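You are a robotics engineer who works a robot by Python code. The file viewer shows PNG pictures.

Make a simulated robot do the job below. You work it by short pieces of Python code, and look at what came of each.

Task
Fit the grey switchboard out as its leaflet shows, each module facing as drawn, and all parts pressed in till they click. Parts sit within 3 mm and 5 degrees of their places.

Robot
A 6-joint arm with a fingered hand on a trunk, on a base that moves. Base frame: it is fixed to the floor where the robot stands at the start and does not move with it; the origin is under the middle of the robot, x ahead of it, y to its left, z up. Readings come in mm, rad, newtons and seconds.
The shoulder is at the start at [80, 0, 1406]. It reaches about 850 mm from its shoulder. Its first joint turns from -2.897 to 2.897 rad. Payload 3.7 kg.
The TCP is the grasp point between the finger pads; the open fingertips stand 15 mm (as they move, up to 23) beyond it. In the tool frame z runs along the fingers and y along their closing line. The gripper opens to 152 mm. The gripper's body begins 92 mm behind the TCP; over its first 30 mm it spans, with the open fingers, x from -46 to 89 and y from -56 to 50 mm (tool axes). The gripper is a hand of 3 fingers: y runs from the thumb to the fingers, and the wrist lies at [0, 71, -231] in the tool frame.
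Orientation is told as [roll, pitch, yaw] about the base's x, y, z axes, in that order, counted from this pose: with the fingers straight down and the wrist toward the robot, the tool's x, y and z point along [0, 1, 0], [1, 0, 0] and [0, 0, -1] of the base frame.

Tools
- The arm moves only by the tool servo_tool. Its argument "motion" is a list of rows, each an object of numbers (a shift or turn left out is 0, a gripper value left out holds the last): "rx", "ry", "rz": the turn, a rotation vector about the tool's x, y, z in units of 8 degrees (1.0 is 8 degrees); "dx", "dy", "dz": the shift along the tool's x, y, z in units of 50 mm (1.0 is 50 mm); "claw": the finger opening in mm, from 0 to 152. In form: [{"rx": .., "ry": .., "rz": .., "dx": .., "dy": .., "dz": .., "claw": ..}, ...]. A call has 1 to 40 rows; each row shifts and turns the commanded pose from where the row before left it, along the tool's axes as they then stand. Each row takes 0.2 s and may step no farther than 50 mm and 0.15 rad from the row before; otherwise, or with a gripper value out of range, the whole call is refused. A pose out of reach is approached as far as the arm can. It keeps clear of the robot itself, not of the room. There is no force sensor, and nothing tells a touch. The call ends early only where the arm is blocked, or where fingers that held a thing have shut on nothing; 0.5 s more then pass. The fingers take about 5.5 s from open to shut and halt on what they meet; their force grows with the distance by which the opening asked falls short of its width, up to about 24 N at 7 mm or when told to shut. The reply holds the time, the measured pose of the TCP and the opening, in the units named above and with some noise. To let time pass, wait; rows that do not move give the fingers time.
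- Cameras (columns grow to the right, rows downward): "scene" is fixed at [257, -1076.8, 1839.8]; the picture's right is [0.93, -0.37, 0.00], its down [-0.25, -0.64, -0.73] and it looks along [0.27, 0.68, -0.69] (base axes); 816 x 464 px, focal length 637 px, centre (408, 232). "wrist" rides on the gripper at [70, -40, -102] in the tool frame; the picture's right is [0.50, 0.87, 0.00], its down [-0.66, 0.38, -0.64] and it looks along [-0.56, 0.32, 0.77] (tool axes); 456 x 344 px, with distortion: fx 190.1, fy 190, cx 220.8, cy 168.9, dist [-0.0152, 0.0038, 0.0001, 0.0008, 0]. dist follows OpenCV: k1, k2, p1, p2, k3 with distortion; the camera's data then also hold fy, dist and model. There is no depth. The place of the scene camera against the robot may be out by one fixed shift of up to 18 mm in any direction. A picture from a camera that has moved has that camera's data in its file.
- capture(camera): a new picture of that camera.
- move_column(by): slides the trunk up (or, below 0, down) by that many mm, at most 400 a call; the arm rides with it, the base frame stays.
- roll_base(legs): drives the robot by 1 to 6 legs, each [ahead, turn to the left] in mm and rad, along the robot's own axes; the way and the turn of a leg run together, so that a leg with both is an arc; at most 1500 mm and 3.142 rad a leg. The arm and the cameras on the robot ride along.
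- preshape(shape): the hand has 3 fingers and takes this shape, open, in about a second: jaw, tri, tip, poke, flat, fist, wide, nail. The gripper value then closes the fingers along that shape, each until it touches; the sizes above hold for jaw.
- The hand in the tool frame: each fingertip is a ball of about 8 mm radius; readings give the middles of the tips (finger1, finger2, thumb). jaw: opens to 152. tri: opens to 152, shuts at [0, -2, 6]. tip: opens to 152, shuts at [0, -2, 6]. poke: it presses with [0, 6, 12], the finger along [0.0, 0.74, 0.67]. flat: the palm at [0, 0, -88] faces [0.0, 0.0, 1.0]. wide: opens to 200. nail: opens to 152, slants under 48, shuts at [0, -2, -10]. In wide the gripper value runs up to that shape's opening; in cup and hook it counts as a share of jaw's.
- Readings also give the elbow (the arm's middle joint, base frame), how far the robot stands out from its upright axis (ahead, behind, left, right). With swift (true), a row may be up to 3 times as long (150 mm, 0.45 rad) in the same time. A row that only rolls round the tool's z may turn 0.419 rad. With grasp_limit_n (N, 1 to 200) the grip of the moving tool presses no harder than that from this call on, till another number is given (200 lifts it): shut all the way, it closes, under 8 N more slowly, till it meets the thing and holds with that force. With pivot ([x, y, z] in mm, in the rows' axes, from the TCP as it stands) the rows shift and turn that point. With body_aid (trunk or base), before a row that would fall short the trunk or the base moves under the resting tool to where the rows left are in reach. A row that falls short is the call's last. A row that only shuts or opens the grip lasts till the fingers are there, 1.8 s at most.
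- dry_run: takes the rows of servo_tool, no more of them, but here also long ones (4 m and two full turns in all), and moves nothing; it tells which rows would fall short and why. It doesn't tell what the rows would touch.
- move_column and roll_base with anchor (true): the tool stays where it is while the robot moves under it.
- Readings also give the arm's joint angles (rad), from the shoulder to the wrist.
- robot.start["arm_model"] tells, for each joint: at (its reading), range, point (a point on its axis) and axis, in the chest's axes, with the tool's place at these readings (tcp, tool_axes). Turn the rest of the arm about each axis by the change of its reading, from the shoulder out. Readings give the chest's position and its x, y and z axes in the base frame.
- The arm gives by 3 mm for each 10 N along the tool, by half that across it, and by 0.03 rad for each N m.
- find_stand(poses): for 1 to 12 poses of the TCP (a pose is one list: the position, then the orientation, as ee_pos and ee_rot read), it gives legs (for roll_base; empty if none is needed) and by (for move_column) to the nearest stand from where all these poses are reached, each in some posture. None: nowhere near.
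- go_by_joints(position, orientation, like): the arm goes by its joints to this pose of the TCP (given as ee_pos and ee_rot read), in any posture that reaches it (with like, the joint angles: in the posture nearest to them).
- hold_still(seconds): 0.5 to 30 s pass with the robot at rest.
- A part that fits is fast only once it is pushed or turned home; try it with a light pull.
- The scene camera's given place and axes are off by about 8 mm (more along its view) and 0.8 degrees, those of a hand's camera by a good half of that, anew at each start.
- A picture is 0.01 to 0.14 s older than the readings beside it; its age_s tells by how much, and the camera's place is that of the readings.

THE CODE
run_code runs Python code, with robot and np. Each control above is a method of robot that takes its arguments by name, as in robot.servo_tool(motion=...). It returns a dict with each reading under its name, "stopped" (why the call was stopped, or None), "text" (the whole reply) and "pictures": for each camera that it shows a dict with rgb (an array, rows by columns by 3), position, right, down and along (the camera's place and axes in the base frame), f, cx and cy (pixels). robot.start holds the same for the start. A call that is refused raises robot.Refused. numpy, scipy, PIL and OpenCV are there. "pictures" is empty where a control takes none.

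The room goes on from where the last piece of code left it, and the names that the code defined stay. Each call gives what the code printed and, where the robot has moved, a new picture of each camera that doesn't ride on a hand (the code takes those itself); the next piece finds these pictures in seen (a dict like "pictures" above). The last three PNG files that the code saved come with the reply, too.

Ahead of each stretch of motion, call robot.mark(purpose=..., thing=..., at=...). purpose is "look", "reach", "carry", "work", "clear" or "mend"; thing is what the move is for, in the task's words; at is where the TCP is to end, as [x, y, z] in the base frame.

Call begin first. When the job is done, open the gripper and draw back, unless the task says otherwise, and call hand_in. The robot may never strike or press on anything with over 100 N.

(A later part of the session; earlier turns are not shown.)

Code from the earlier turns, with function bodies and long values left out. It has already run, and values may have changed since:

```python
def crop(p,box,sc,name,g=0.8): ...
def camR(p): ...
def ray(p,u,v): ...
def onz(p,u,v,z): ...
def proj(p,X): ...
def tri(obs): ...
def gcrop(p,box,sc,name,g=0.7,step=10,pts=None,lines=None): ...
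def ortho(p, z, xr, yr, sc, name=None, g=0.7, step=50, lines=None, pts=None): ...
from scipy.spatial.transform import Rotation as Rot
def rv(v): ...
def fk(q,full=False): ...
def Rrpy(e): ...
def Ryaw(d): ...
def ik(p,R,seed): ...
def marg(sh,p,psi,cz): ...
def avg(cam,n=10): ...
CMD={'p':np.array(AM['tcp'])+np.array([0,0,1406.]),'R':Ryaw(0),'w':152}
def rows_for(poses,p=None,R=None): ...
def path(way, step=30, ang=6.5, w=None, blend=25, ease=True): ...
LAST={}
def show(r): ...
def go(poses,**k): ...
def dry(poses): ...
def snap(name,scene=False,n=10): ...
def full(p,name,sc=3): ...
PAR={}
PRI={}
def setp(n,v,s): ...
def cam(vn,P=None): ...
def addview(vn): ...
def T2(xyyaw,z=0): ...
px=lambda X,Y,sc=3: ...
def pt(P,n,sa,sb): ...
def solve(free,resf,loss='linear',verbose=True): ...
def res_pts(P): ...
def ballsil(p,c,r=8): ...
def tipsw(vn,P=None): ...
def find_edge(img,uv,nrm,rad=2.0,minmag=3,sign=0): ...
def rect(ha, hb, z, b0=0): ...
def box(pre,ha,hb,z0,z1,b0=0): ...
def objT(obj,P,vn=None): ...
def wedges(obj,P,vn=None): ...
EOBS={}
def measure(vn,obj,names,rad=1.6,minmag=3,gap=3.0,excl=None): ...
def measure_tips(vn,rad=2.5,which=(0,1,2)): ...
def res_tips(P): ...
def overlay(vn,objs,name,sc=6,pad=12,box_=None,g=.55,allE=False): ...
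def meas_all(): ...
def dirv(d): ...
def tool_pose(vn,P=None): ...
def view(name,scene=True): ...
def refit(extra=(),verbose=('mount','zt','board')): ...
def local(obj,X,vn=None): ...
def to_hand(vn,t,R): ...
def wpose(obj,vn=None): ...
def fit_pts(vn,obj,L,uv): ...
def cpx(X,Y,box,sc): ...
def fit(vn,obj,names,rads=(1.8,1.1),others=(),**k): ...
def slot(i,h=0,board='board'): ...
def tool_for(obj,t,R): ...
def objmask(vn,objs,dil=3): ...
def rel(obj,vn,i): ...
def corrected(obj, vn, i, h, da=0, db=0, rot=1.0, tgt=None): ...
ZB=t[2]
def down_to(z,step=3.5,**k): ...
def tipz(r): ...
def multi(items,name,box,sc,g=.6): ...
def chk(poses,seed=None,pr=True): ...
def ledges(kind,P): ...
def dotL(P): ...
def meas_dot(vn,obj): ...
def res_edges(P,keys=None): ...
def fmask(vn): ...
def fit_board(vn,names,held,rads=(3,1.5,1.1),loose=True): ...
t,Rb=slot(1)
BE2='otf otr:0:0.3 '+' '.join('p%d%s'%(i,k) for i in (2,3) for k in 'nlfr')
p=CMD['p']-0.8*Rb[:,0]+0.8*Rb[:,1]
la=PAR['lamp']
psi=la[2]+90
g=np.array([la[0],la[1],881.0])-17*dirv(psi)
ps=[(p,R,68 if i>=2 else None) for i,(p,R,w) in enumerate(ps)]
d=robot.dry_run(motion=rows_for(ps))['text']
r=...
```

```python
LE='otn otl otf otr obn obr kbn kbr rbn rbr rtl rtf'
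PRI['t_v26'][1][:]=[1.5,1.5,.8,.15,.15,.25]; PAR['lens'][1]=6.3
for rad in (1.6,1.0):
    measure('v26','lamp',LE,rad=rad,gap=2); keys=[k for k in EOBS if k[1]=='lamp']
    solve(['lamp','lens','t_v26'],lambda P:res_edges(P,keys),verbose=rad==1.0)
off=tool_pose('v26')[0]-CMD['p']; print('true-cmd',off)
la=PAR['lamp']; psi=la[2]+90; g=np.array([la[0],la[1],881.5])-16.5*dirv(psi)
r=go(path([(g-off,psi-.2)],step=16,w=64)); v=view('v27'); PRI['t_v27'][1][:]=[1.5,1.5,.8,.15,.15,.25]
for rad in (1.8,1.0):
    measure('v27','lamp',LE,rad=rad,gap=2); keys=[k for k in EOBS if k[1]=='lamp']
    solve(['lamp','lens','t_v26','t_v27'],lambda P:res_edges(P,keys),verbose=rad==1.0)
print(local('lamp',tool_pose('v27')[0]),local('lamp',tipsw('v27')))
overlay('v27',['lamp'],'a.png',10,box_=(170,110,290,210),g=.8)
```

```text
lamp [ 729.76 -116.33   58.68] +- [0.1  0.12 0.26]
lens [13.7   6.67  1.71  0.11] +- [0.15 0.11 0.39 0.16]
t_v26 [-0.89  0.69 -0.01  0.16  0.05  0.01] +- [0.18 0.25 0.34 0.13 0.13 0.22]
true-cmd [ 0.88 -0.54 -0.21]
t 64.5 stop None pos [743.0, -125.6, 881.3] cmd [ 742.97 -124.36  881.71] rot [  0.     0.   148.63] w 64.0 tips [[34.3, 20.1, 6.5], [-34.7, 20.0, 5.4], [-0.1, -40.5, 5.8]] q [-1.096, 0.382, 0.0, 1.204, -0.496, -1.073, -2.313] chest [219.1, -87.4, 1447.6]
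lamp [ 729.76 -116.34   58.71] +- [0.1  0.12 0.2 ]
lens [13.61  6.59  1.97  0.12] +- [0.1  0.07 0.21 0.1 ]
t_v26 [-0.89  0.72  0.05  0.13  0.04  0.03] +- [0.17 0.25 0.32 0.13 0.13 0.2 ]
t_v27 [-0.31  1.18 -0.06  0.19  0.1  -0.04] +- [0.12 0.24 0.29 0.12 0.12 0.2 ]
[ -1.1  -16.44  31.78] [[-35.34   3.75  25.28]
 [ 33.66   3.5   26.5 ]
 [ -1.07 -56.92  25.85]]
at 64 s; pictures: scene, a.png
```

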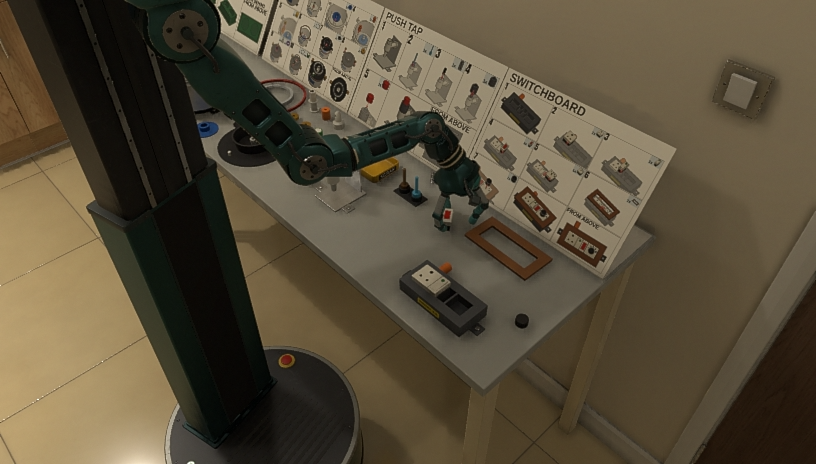

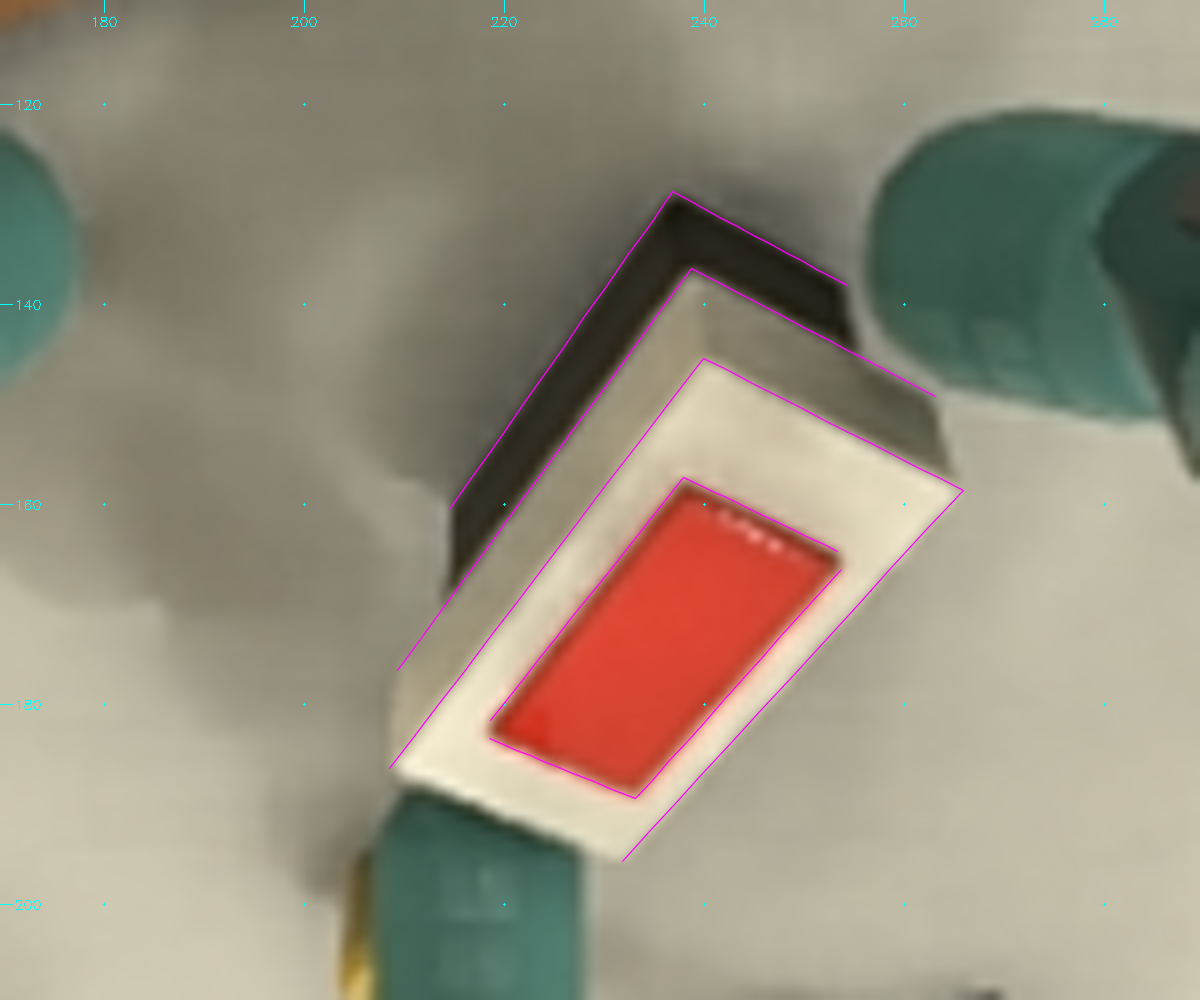

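```python
p=CMD['p']+0.8*dirv(la[2])+[0,0,0.5]
r=go([(p,CMD['R'],60),(p,CMD['R'],44)],grasp_limit_n=16); v=view('v28'); PAR['t_v28'][:]=PAR['t_v27']*.7
o,R=wpose('lamp'); setp('lamp@h',to_hand('v28',o,R),[5,5,5,10,10,10])
print(local('lamp',tipsw('v28')))
overlay('v28',['lamp@h'],'a.png',10,box_=(170,110,290,210),g=.8)
```

```text
t 66.0 stop None pos [744.6, -124.3, 882.0] cmd [ 743.39 -123.68  882.21] rot [  0.     0.06 148.63] w 46.8 tips [[28.2, 16.9, 6.1], [-27.8, 16.3, 5.7], [0.1, -20.3, 1.7]] q [-1.096, 0.386, 0.0, 1.203, -0.496, -1.073, -2.311] chest [219.2, -87.4, 1447.6]
[[-27.57  -0.43  26.38]
 [ 28.43  -1.15  26.85]
 [  0.45 -37.7   30.77]]
at 66 s; pictures: scene, a.png
```

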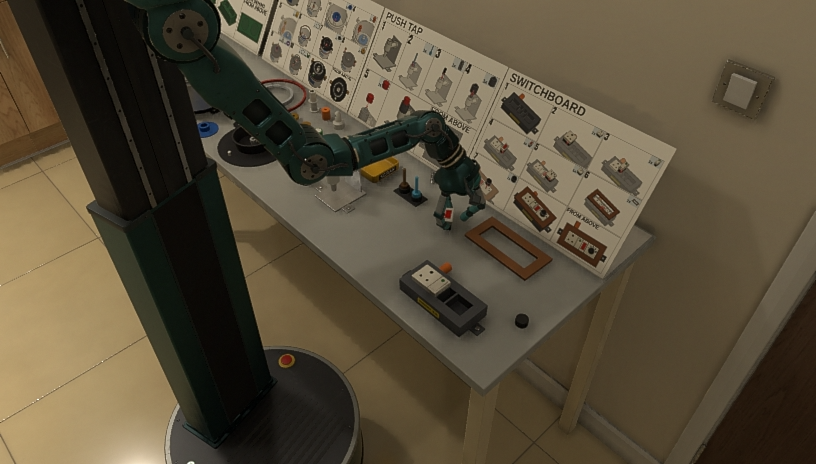

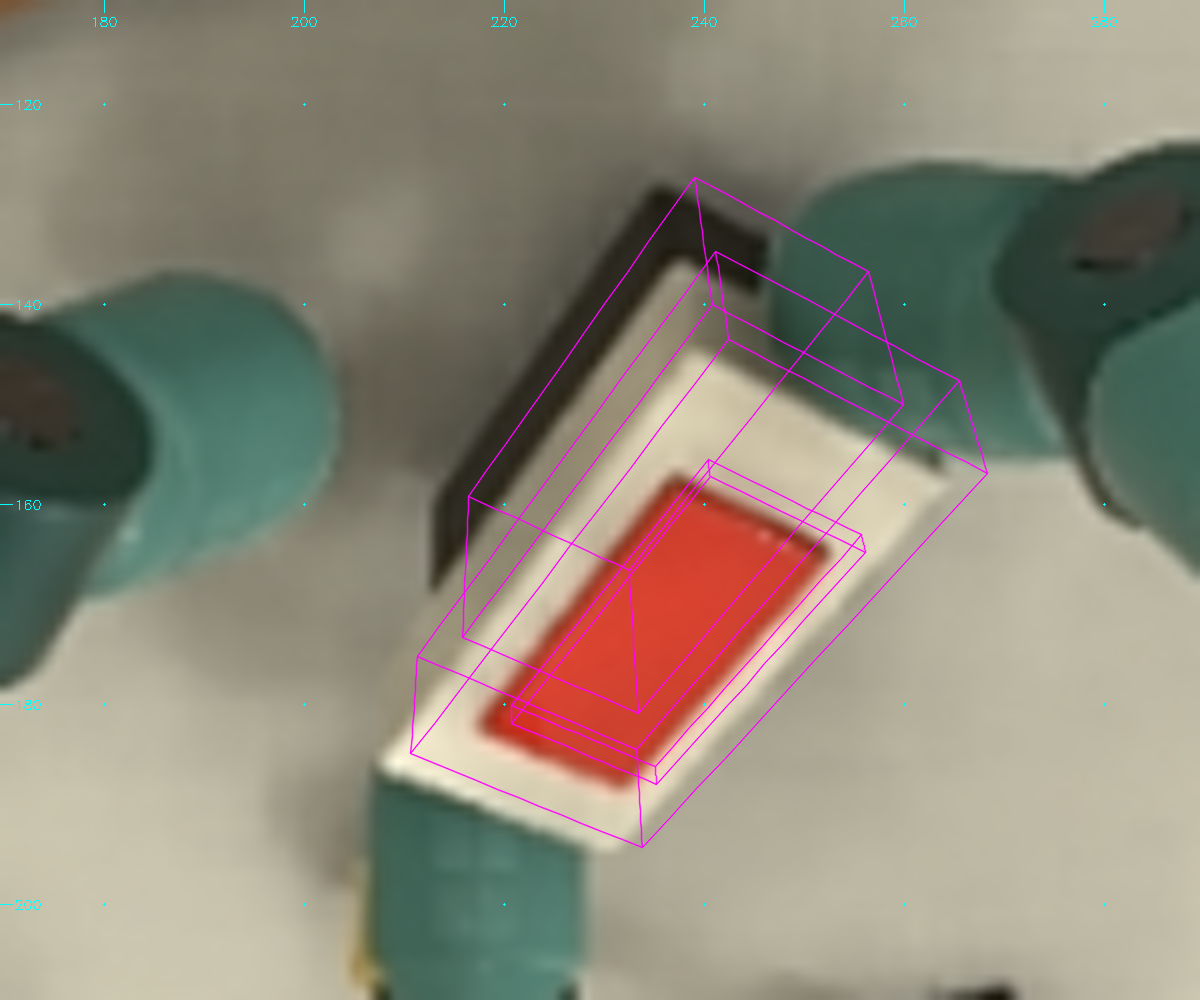

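```python
bx=(170,110); m=PAR['mdim']
fit_pts('v28','lamp@h',[(-m[0]/2,-m[2]/2,m[3]),(m[0]/2,-m[2]/2,m[3]),(m[0]/2,m[2]/2,m[3]),(-m[0]/2,m[2]/2,m[3]),(-m[0]/2,-m[2]/2,m[3]-m[4]),(-m[5]/2,-m[7]/2,0)],[cpx(*q,bx,10) for q in [(694,349),(378,762),(612,854),(953,480),(680,257),(658,181)]])
fit('v28','lamp@h',LE,rads=(1.3,1),gap=2)
o,R=wpose('lamp@h','v28'); print(o,Rot.from_matrix(R).as_euler('xyz',degrees=True)); print(local('lamp@h',tipsw('v28'),'v28'))
off=np.array([0.5,-1.7,0.7])
tp,TR=tool_for('lamp@h',*slot(2,6)); tp=tp-off
robot.mark(purpose='carry',thing='red lamp module',at=(tp-[0,0,16]).tolist())
ps=path([(CMD['p']+[-2,-4,56],CMD['R']),(tp+[5,-4,36],TR),(tp+[0.5,-1,14],TR),(tp,TR)],step=28,blend=16)
chk(ps); d=robot.dry_run(motion=rows_for(ps))['text']; print(len(ps),d); print([(p-tp).round(0).tolist() for p,_,_ in ps[-6:]])
if d.startswith('every'):
    r=go(ps); v=view('v29')
    overlay('v29',['lamp@h','board'],'a.png',6,box_=(110,40,330,230),g=.6)
```

```text
lamp@h [ 14.46  -0.64 -31.61  -1.58   0.11 -89.76] +- [0.12 0.18 0.24 0.18 0.22 0.19]
rms 0.2670963883345935 {'otn': 4, 'otl': 24, 'otr': 24, 'obn': 3, 'obr': 24, 'kbn': 4, 'kbr': 18, 'rbn': 7, 'rbr': 14, 'rtl': 14, 'rtf': 6}
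[ 732.92 -116.73  850.37] [-1.52  0.04 58.83]
[[-28.88   1.86  25.51]
 [ 27.12   1.01  26.  ]
 [ -0.94 -35.57  28.93]]
6:38 6:35 6:33 6:33 6:34 6:34 6:34 5:34 5:33 5:33 5:32 5:32 5:36 5:37
14 every row is in reach
fingertips at the last pose, as now bent (base frame): [[606.0, -340.0, 911.0], [658.0, -320.0, 912.0], [646.0, -365.0, 914.0]]
[[37.0, 67.0, 31.0], [26.0, 44.0, 33.0], [16.0, 20.0, 34.0], [6.0, 1.0, 31.0], [1.0, -1.0, 10.0], [0.0, 0.0, -0.0]]
t 69.3 stop None pos [639.0, -344.0, 913.8] cmd [ 637.39 -344.08  917.06] rot [ -0.11  -1.26 111.55] w 45.1 tips [[28.2, 16.9, 6.1], [-28.9, 16.4, 5.9], [0.4, -30.1, 6.3]] q [-0.581, 0.223, 0.0, 1.581, -0.494, -1.342, -2.306] chest [219.4, -87.5, 1447.6]
at 69 s; pictures: scene, a.png
```

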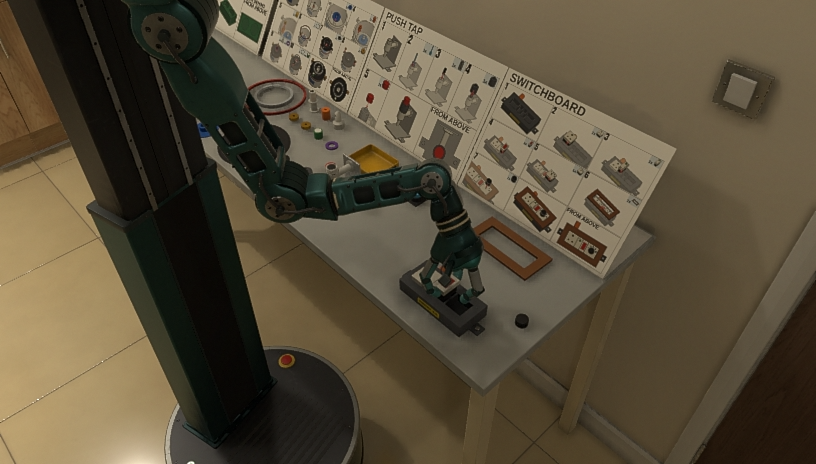

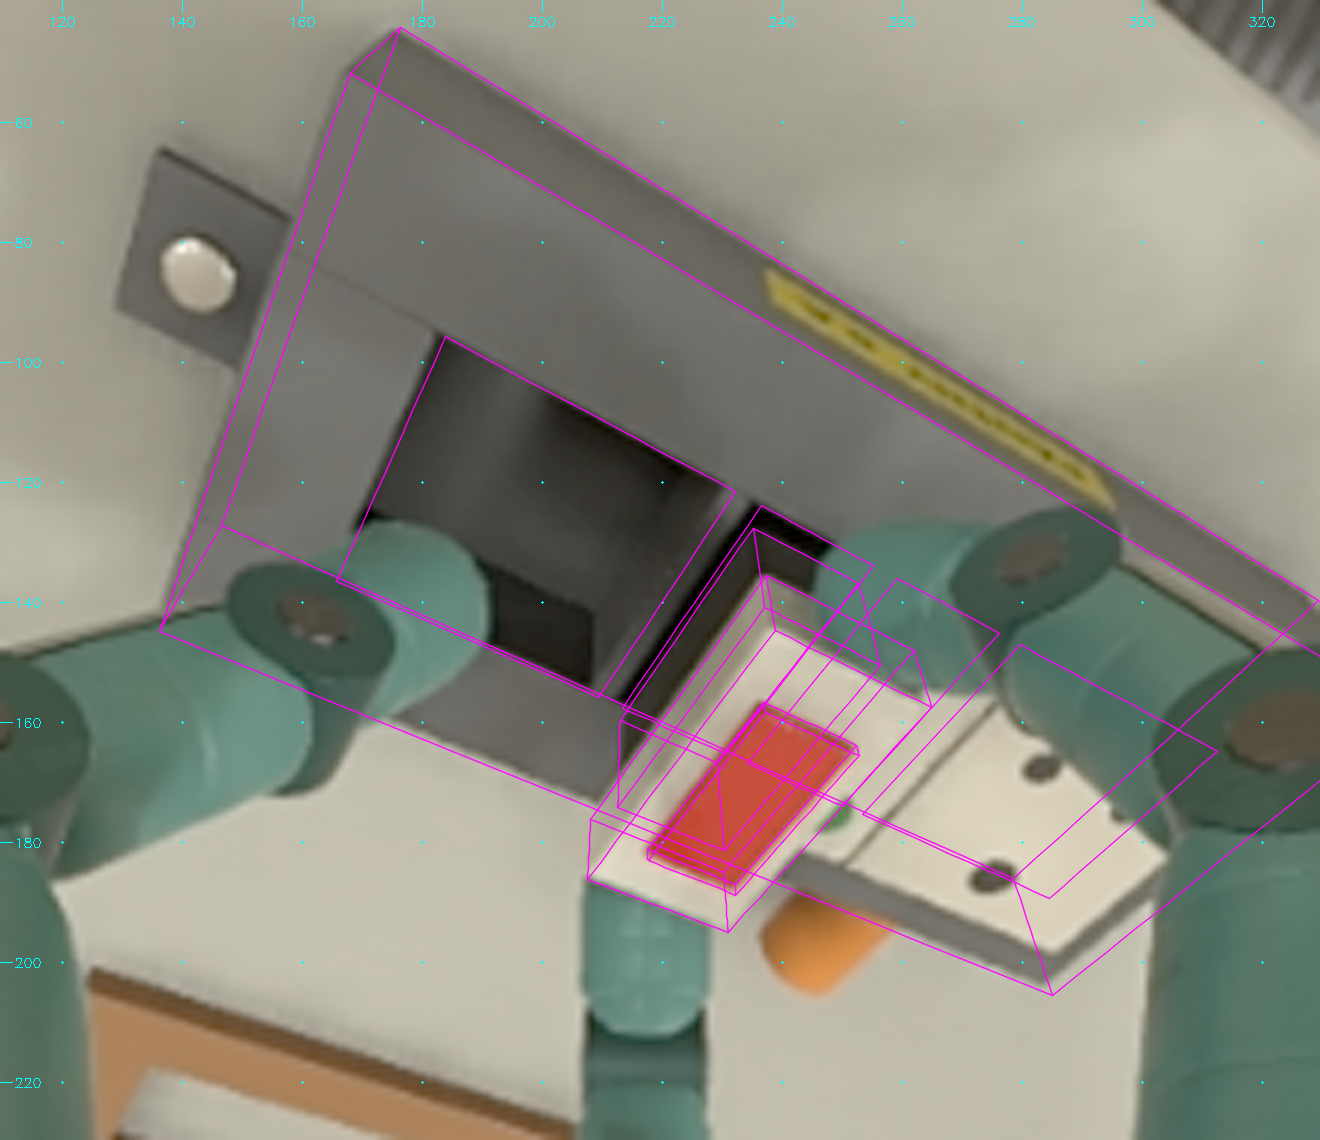

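```python
BE3='obn otr otf otl p3n p3l p3f p3r p2r p2n'
fit_board('v29',BE3,['lamp@h','socket@w','switch@s'],rads=(2.2,1.1))
x0=PAR['lamp@h'].copy(); LE2='otn otl otf otr obn obr rbn rbr rtl rtf'
fit('v29','lamp@h',LE2,rads=(1.,),gap=2); print('change',PAR['lamp@h']-x0); rel('lamp@h','v29',2)
fit('v29','lamp@h',LE2,rads=(1.,),gap=2,others=[('v28','lamp@h')]); print('change',PAR['lamp@h']-x0)
rel('lamp@h','v29',2); print('true-cmd',tool_pose('v29')[0]-CMD['p'])
overlay('v29',['lamp@h','board'],'a.png',10,box_=(170,90,290,210),g=.45)
print(LAST['r']['text'])
```

```text
t_v29 [-0.83  0.81  1.77  0.11  0.07 -0.01] +- [0.11 0.07 0.14 0.08 0.11 0.06]
board rms 0.33808210479844625
lamp@h [ 14.78  -1.02 -32.63  -0.9    0.26 -89.59] +- [0.29 0.41 0.33 0.4  0.44 0.26]
rms 0.29885254501440517 {'otn': 4, 'otl': 21, 'otr': 23, 'obn': 2, 'obr': 24, 'rbn': 7, 'rbr': 14, 'rtl': 14, 'rtf': 6}
change [ 0.32 -0.39 -1.02  0.68  0.15  0.17]
lamp@h in slot frame: a,b,z [1.57 1.04 2.75] rpy [0.49 0.16 0.25]
lamp@h [ 14.63  -0.77 -31.96  -1.04   0.15 -89.71] +- [0.12 0.17 0.21 0.18 0.19 0.18]
rms 0.6485949750964556 {'otn': 4, 'otl': 24, 'otr': 23, 'obn': 2, 'obr': 23, 'rbn': 7, 'rbr': 14, 'rtl': 14, 'rtf': 6}
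change [ 0.17 -0.13 -0.36  0.54  0.04  0.06]
lamp@h in slot frame: a,b,z [1.31 0.87 3.41] rpy [0.34 0.05 0.13]
true-cmd [ 1.33 -0.51 -1.49]
time_s: 69.3
ee_pos: [639.0, -344.0, 913.8]
ee_rot: [-0.002, -0.022, 1.947]
width: 45.1
shape: jaw
fingertips: [[28.2, 16.9, 6.1], [-28.9, 16.4, 5.9], [0.4, -30.1, 6.3]]
joint angles: [-0.581, 0.223, 0.0, 1.581, -0.494, -1.342, -2.306]
elbow: [369.2, -190.1, 1121.0]
joints allow a turn about the tool's z of: [1.222, -0.524]
trunk travel left (down, up): [-806.0, 34.0]
robot x, y, heading: [220.5, -91.5, -0.943]
stands out: [529.0, 268.0, 304.0, 304.0]
chest position: [219.4, -87.5, 1447.6]
chest axes: [[0.5894, -0.8078, -0.0002], [0.8078, 0.5894, -0.0002], [0.0003, 0.0, 1.0]]
at 69 s; pictures: a.png
```

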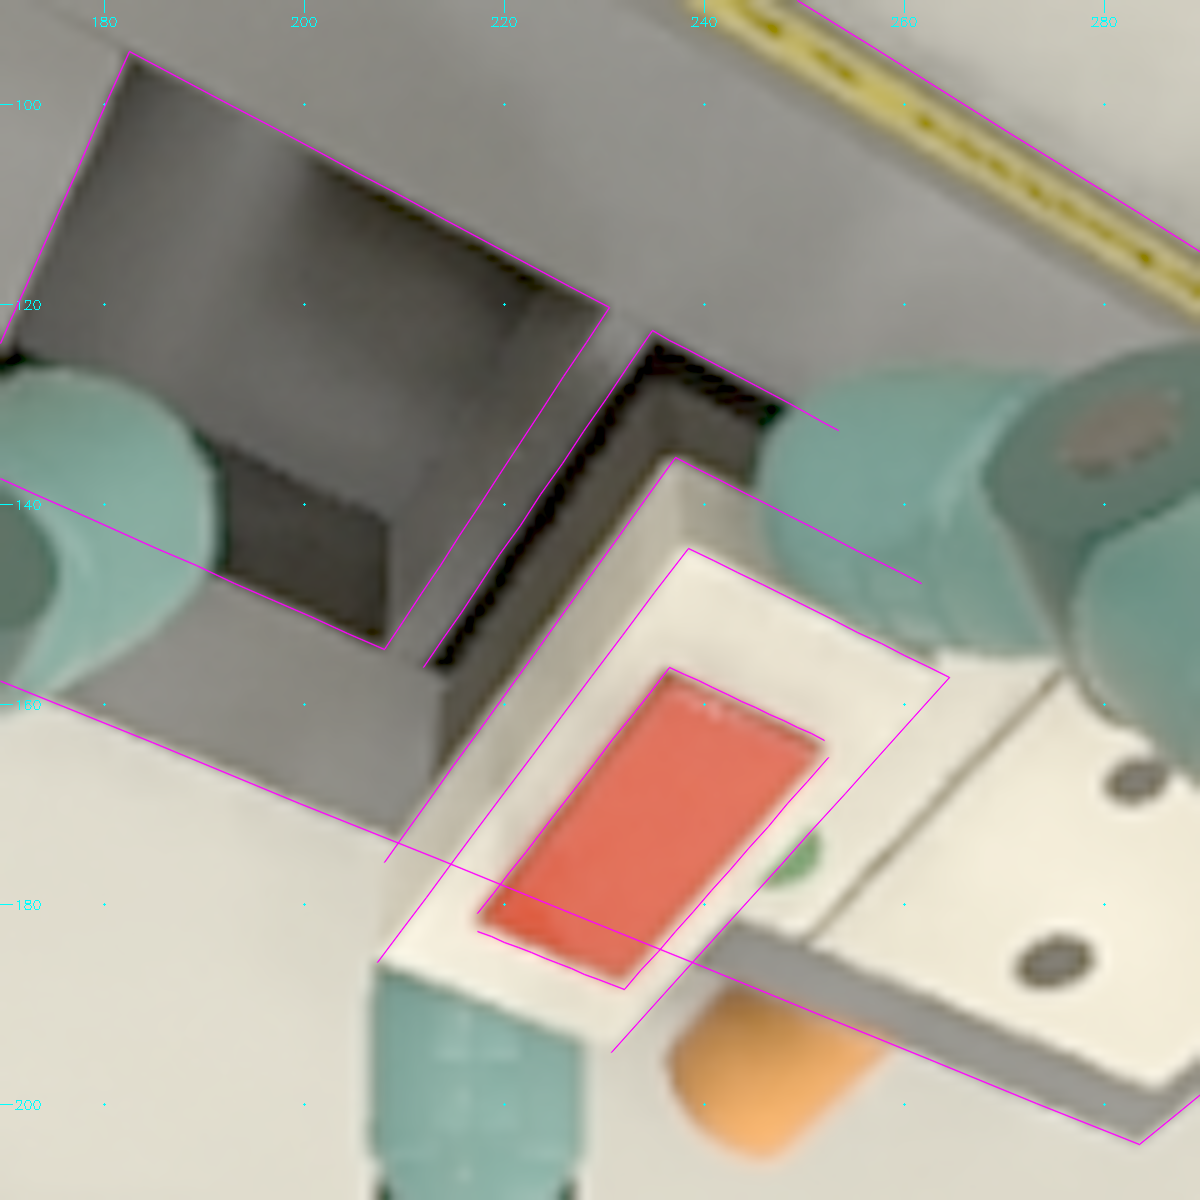

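```python
del EOBS[('v28','lamp@h')]
setp('lamp@h',PAR['lamp@h'],[.3,.3,.7,1,.3,.3]); fit('v29','lamp@h',LE2,rads=(1.,),gap=2); rel('lamp@h','v29',2)
tp,TR=corrected('lamp@h','v29',2,1.6,rot=0,da=.25,db=.15)
r=go([(tp,TR,None)]); v=view('v30')
fit_board('v30',BE3.replace(' p2r p2n',''),['lamp@h','socket@w','switch@s'],rads=(2.2,1.1))
fit('v30','lamp@h',LE2,rads=(1.,),gap=2); rel('lamp@h','v30',2); print('true-cmd',tool_pose('v30')[0]-CMD['p'])
overlay('v30',['lamp@h','board'],'a.png',10,box_=(170,90,290,210),g=.45)
```

```text
lamp@h [ 14.6   -0.91 -32.43  -1.06   0.22 -89.61] +- [0.19 0.19 0.22 0.31 0.21 0.17]
rms 0.2852611423444778 {'otn': 3, 'otl': 23, 'otr': 23, 'obn': 2, 'obr': 23, 'rbn': 7, 'rbr': 14, 'rtl': 14, 'rtf': 6}
lamp@h in slot frame: a,b,z [1.46 0.85 2.94] rpy [0.33 0.12 0.23]
t 70.0 stop None pos [638.6, -346.1, 913.4] cmd [ 636.53 -345.18  915.72] rot [ -0.11  -1.26 111.5 ] w 44.6 tips [[28.2, 16.9, 6.1], [-28.9, 16.4, 5.9], [0.4, -30.1, 6.3]] q [-0.576, 0.223, 0.0, 1.578, -0.492, -1.335, -2.307] chest [219.3, -87.6, 1447.6]
t_v30 [-1.19  1.25  0.57  0.14  0.05  0.05] +- [0.12 0.07 0.15 0.08 0.12 0.06]
board rms 0.363571947660182
lamp@h [ 14.61  -0.9  -32.6   -0.96   0.16 -89.64] +- [0.19 0.19 0.21 0.31 0.2  0.17]
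rms 0.2742950185185645 {'otn': 4, 'otl': 23, 'otr': 23, 'obn': 2, 'obr': 23, 'rbn': 7, 'rbr': 14, 'rtl': 14, 'rtf': 6}
lamp@h in slot frame: a,b,z [ 0.15 -0.39  1.17] rpy [0.44 0.03 0.2 ]
true-cmd [ 1.44 -1.07 -1.75]
at 70 s; pictures: scene, a.png
```

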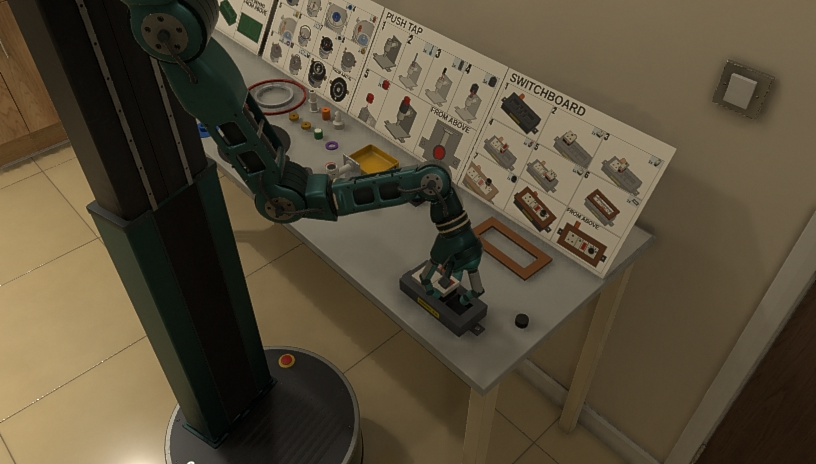

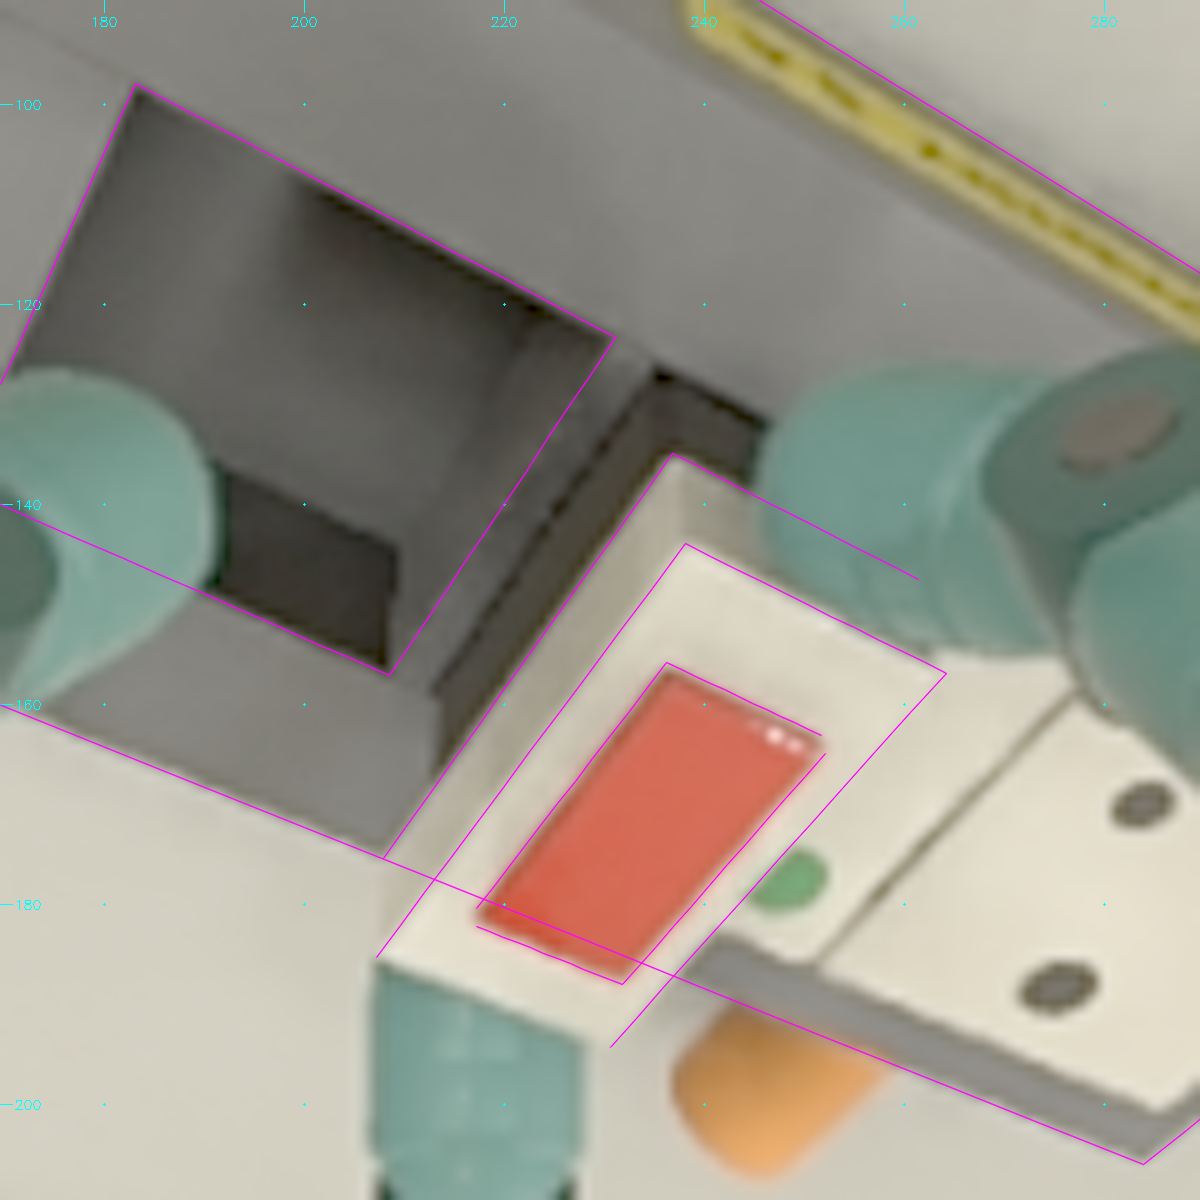

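```python
p=CMD['p']+0.3*dirv(111.7)-0.15*dirv(21.7)
r=go([(p+[0,0,-d],CMD['R'],None) for d in (1.2,3.2,6.2,9.5,12.5)]); v=view('v31')
BE4='obn otr otf otl p3n p3l p3f p3r'
fit_board('v31',BE4,['lamp@h','socket@w','switch@s'],rads=(2.2,1.1))
setp('lamp@h2',PAR['lamp@h'],[1,.5,2,3,1,1])
fit('v31','lamp@h2',LE2,rads=(1.8,1.),gap=2); rel('lamp@h2','v31',2); print('true-cmd',tool_pose('v31')[0]-CMD['p'])
overlay('v31',['lamp@h2','board'],'a.png',10,box_=(170,90,290,210),g=.45)
```

```text
t 71.5 stop None pos [637.7, -346.4, 905.3] cmd [ 636.28 -344.95  903.22] rot [ -0.23  -1.43 111.44] w 44.6 tips [[27.6, 15.7, 5.9], [-28.9, 16.4, 5.9], [0.4, -30.1, 6.3]] q [-0.574, 0.218, 0.0, 1.548, -0.494, -1.304, -2.29] chest [217.6, -87.0, 1446.7]
t_v31 [-0.99  2.1  -0.41  0.01 -0.01  0.09] +- [0.11 0.06 0.16 0.09 0.12 0.07]
board rms 0.2800445449124357
lamp@h2 [ 14.19  -1.35 -32.13  -1.95   0.   -89.48] +- [0.26 0.3  0.28 0.38 0.33 0.22]
rms 0.30663520134426975 {'otn': 4, 'otl': 20, 'otr': 23, 'obn': 2, 'obr': 23, 'rbn': 7, 'rbr': 14, 'rtl': 14, 'rtf': 6}
lamp@h2 in slot frame: a,b,z [ 0.23 -0.03 -7.43] rpy [-0.51 -0.26  0.33]
true-cmd [ 0.99 -0.74  1.67]
at 71 s; pictures: scene, a.png
```

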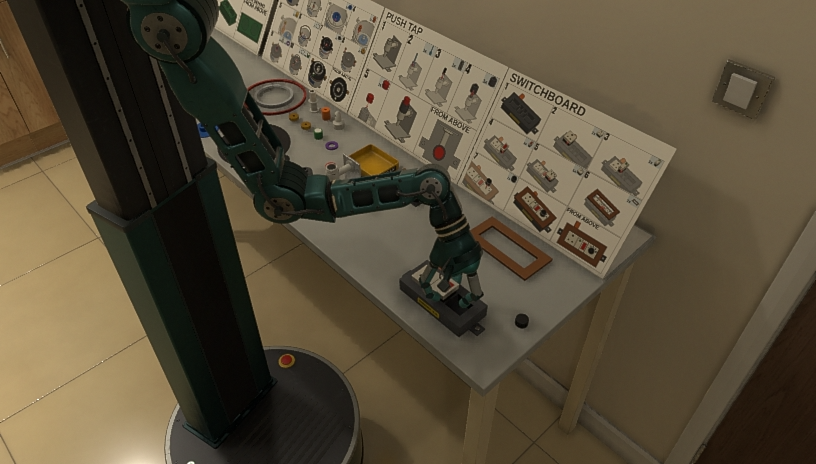

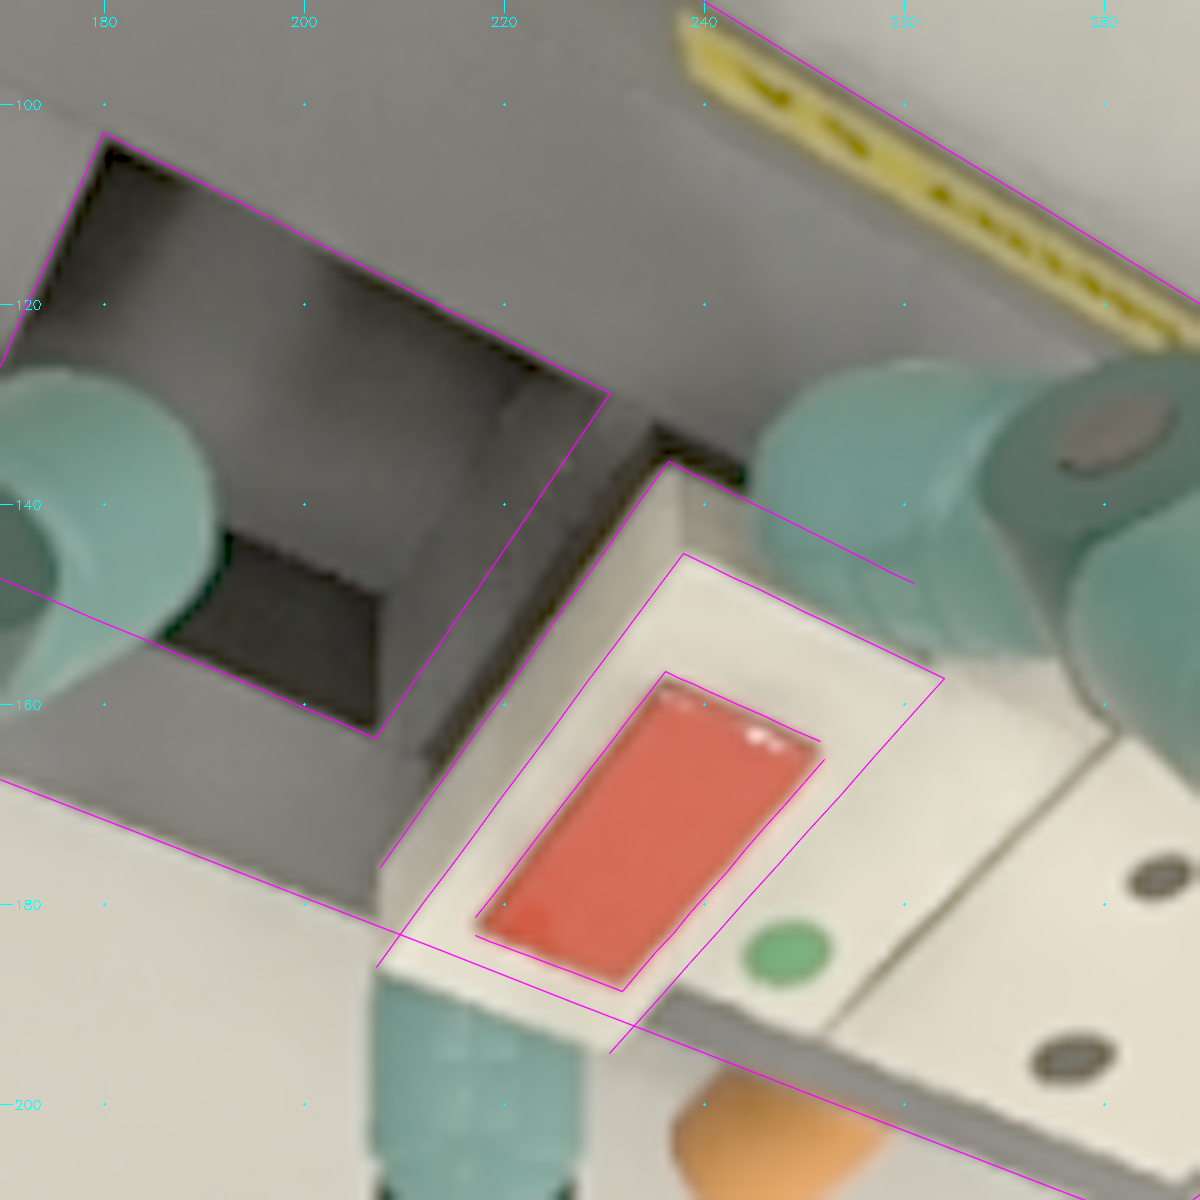

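```python
p=CMD['p']-1.2*dirv(111.7)
r=go([(p,CMD['R'],None),(p+[0,0,-1],CMD['R'],None)]); v=view('v32')
fit_board('v32',BE4,['lamp@h','socket@w','switch@s'],rads=(2.2,1.1))
fit('v32','lamp@h2',LE2,rads=(1.8,1.),gap=2); rel('lamp@h2','v32',2); print('true-cmd',tool_pose('v32')[0]-CMD['p'])
overlay('v32',['lamp@h2','board'],'a.png',10,box_=(170,90,290,210),g=.45)
```

```text
t 72.3 stop None pos [638.1, -346.5, 902.8] cmd [ 636.72 -346.07  902.22] rot [ -0.23  -1.43 111.44] w 44.5 tips [[27.6, 15.7, 5.9], [-28.9, 16.4, 5.9], [0.4, -30.1, 6.3]] q [-0.574, 0.22, 0.0, 1.539, -0.496, -1.299, -2.288] chest [217.6, -87.3, 1446.6]
t_v32 [-0.99  1.46  0.21  0.07  0.03  0.07] +- [0.11 0.07 0.16 0.09 0.12 0.07]
board rms 0.225950109727701
lamp@h2 [ 14.8   -1.16 -32.2   -0.39   0.14 -89.5 ] +- [0.26 0.3  0.27 0.39 0.33 0.22]
rms 0.37026420449993575 {'otn': 4, 'otl': 24, 'otr': 24, 'obn': 2, 'obr': 23, 'rbn': 7, 'rbr': 14, 'rtl': 14, 'rtf': 6}
lamp@h2 in slot frame: a,b,z [ 0.13 -0.21 -9.35] rpy [ 1.11 -0.1   0.29]
true-cmd [ 0.94 -0.37  0.79]
at 72 s; pictures: scene, a.png
```

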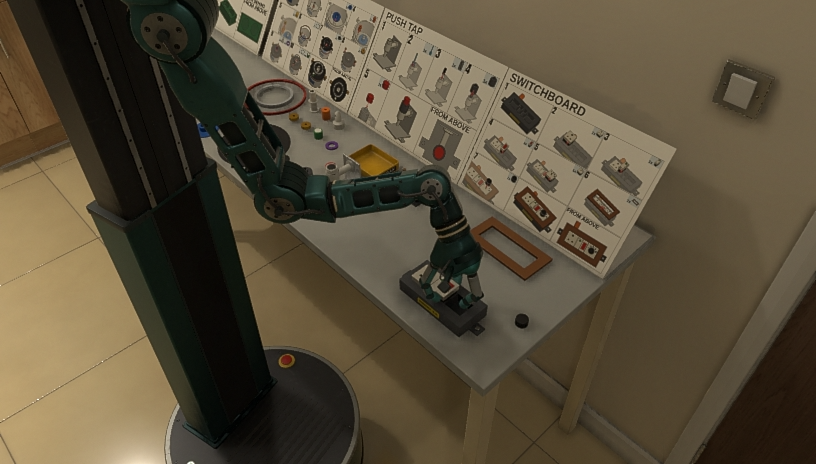

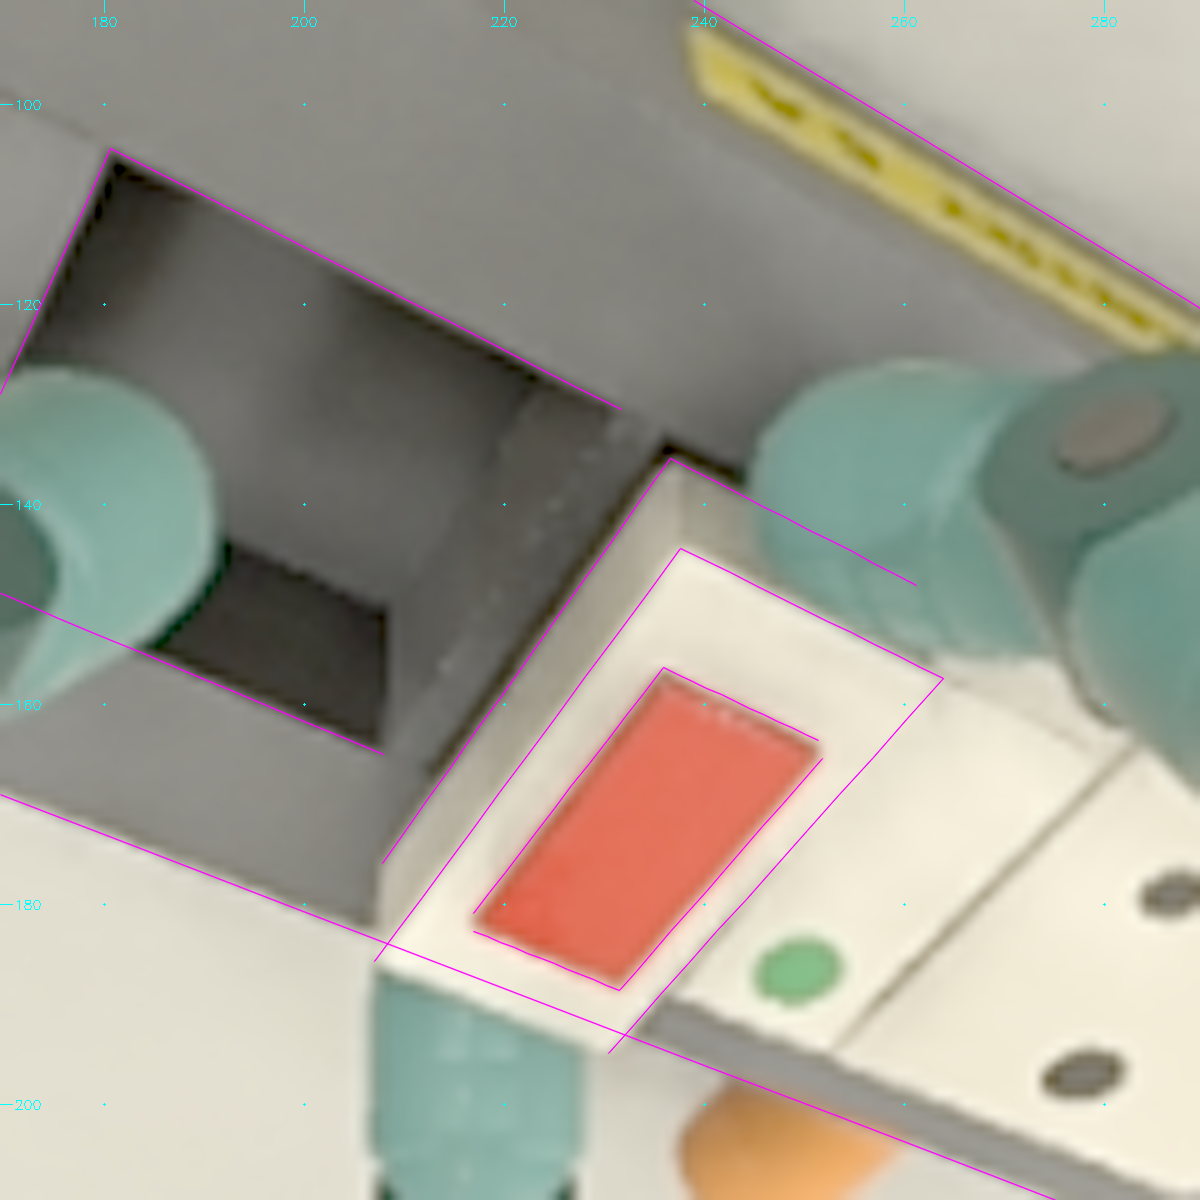

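```python
t,Rb=slot(2); off=np.array([1.0,-0.7,0]); c=t-off-0.3*Rb[:,1]-0.5*Rb[:,0]
robot.mark(purpose='work',thing='red lamp module',at=[t[0],t[1],ZB+30])
p=CMD['p'].copy()
r=go([(p,CMD['R'],61),(p+[0,0,13],CMD['R'],None),(np.r_[.75*p[:2]+.25*c[:2],926],Rrpy(np.radians([0,-.7,111.6])),None),(np.r_[c[:2],928],Ryaw(111.6),None),(np.r_[c[:2],928],Ryaw(111.6),0)])
v=view('v33'); z0=r['ee_pos'][2]-CMD['p'][2]; print('free offset',z0)
setp('lamp@s',np.r_[t+[0,0,-19.4],0,0,21.7],[.7,.7,6,1,1,1])
if r['stopped'] is None and r['width']<4:
    r=down_to(900.5-z0,3.2); print('tips over board',tipz(r)-ZB,'give',r['ee_pos'][2]-CMD['p'][2]-z0); v=view('v34')
    multi([('S_v33',[]),('S_v34',['lamp@s']),('S_v34',[])],'b.png',(418,265,468,315),11)
```

```text
t 77.2 stop None pos [631.8, -331.6, 927.8] cmd [ 631.58 -331.02  928.  ] rot [ -0.29   0.   111.73] w 23.6 tips [[28.2, 15.4, 4.9], [-27.7, 16.6, 5.0], [0.2, -1.6, 4.3]] q [-0.616, 0.182, 0.0, 1.677, -0.518, -1.388, -2.302] chest [218.1, -89.0, 1446.3]
free offset -0.20000000000004547
at 77 s; pictures: scene
```

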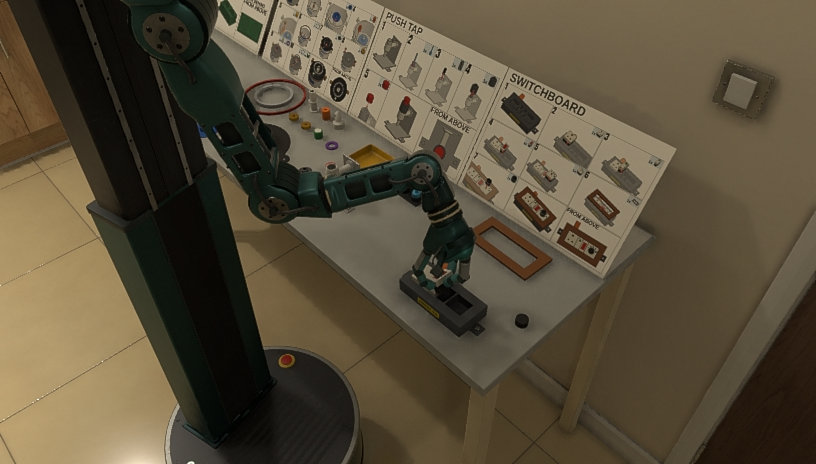

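```python
overlay('v33',['lamp@h2'],'a.png',8,box_=(160,90,310,220),g=.6,allE=True)
multi([('S_v33',['lamp@h2']),('S_v33',[])],'b.png',(410,250,470,310),11)
```

```text
at 77 s; pictures: a.png, b.png
```

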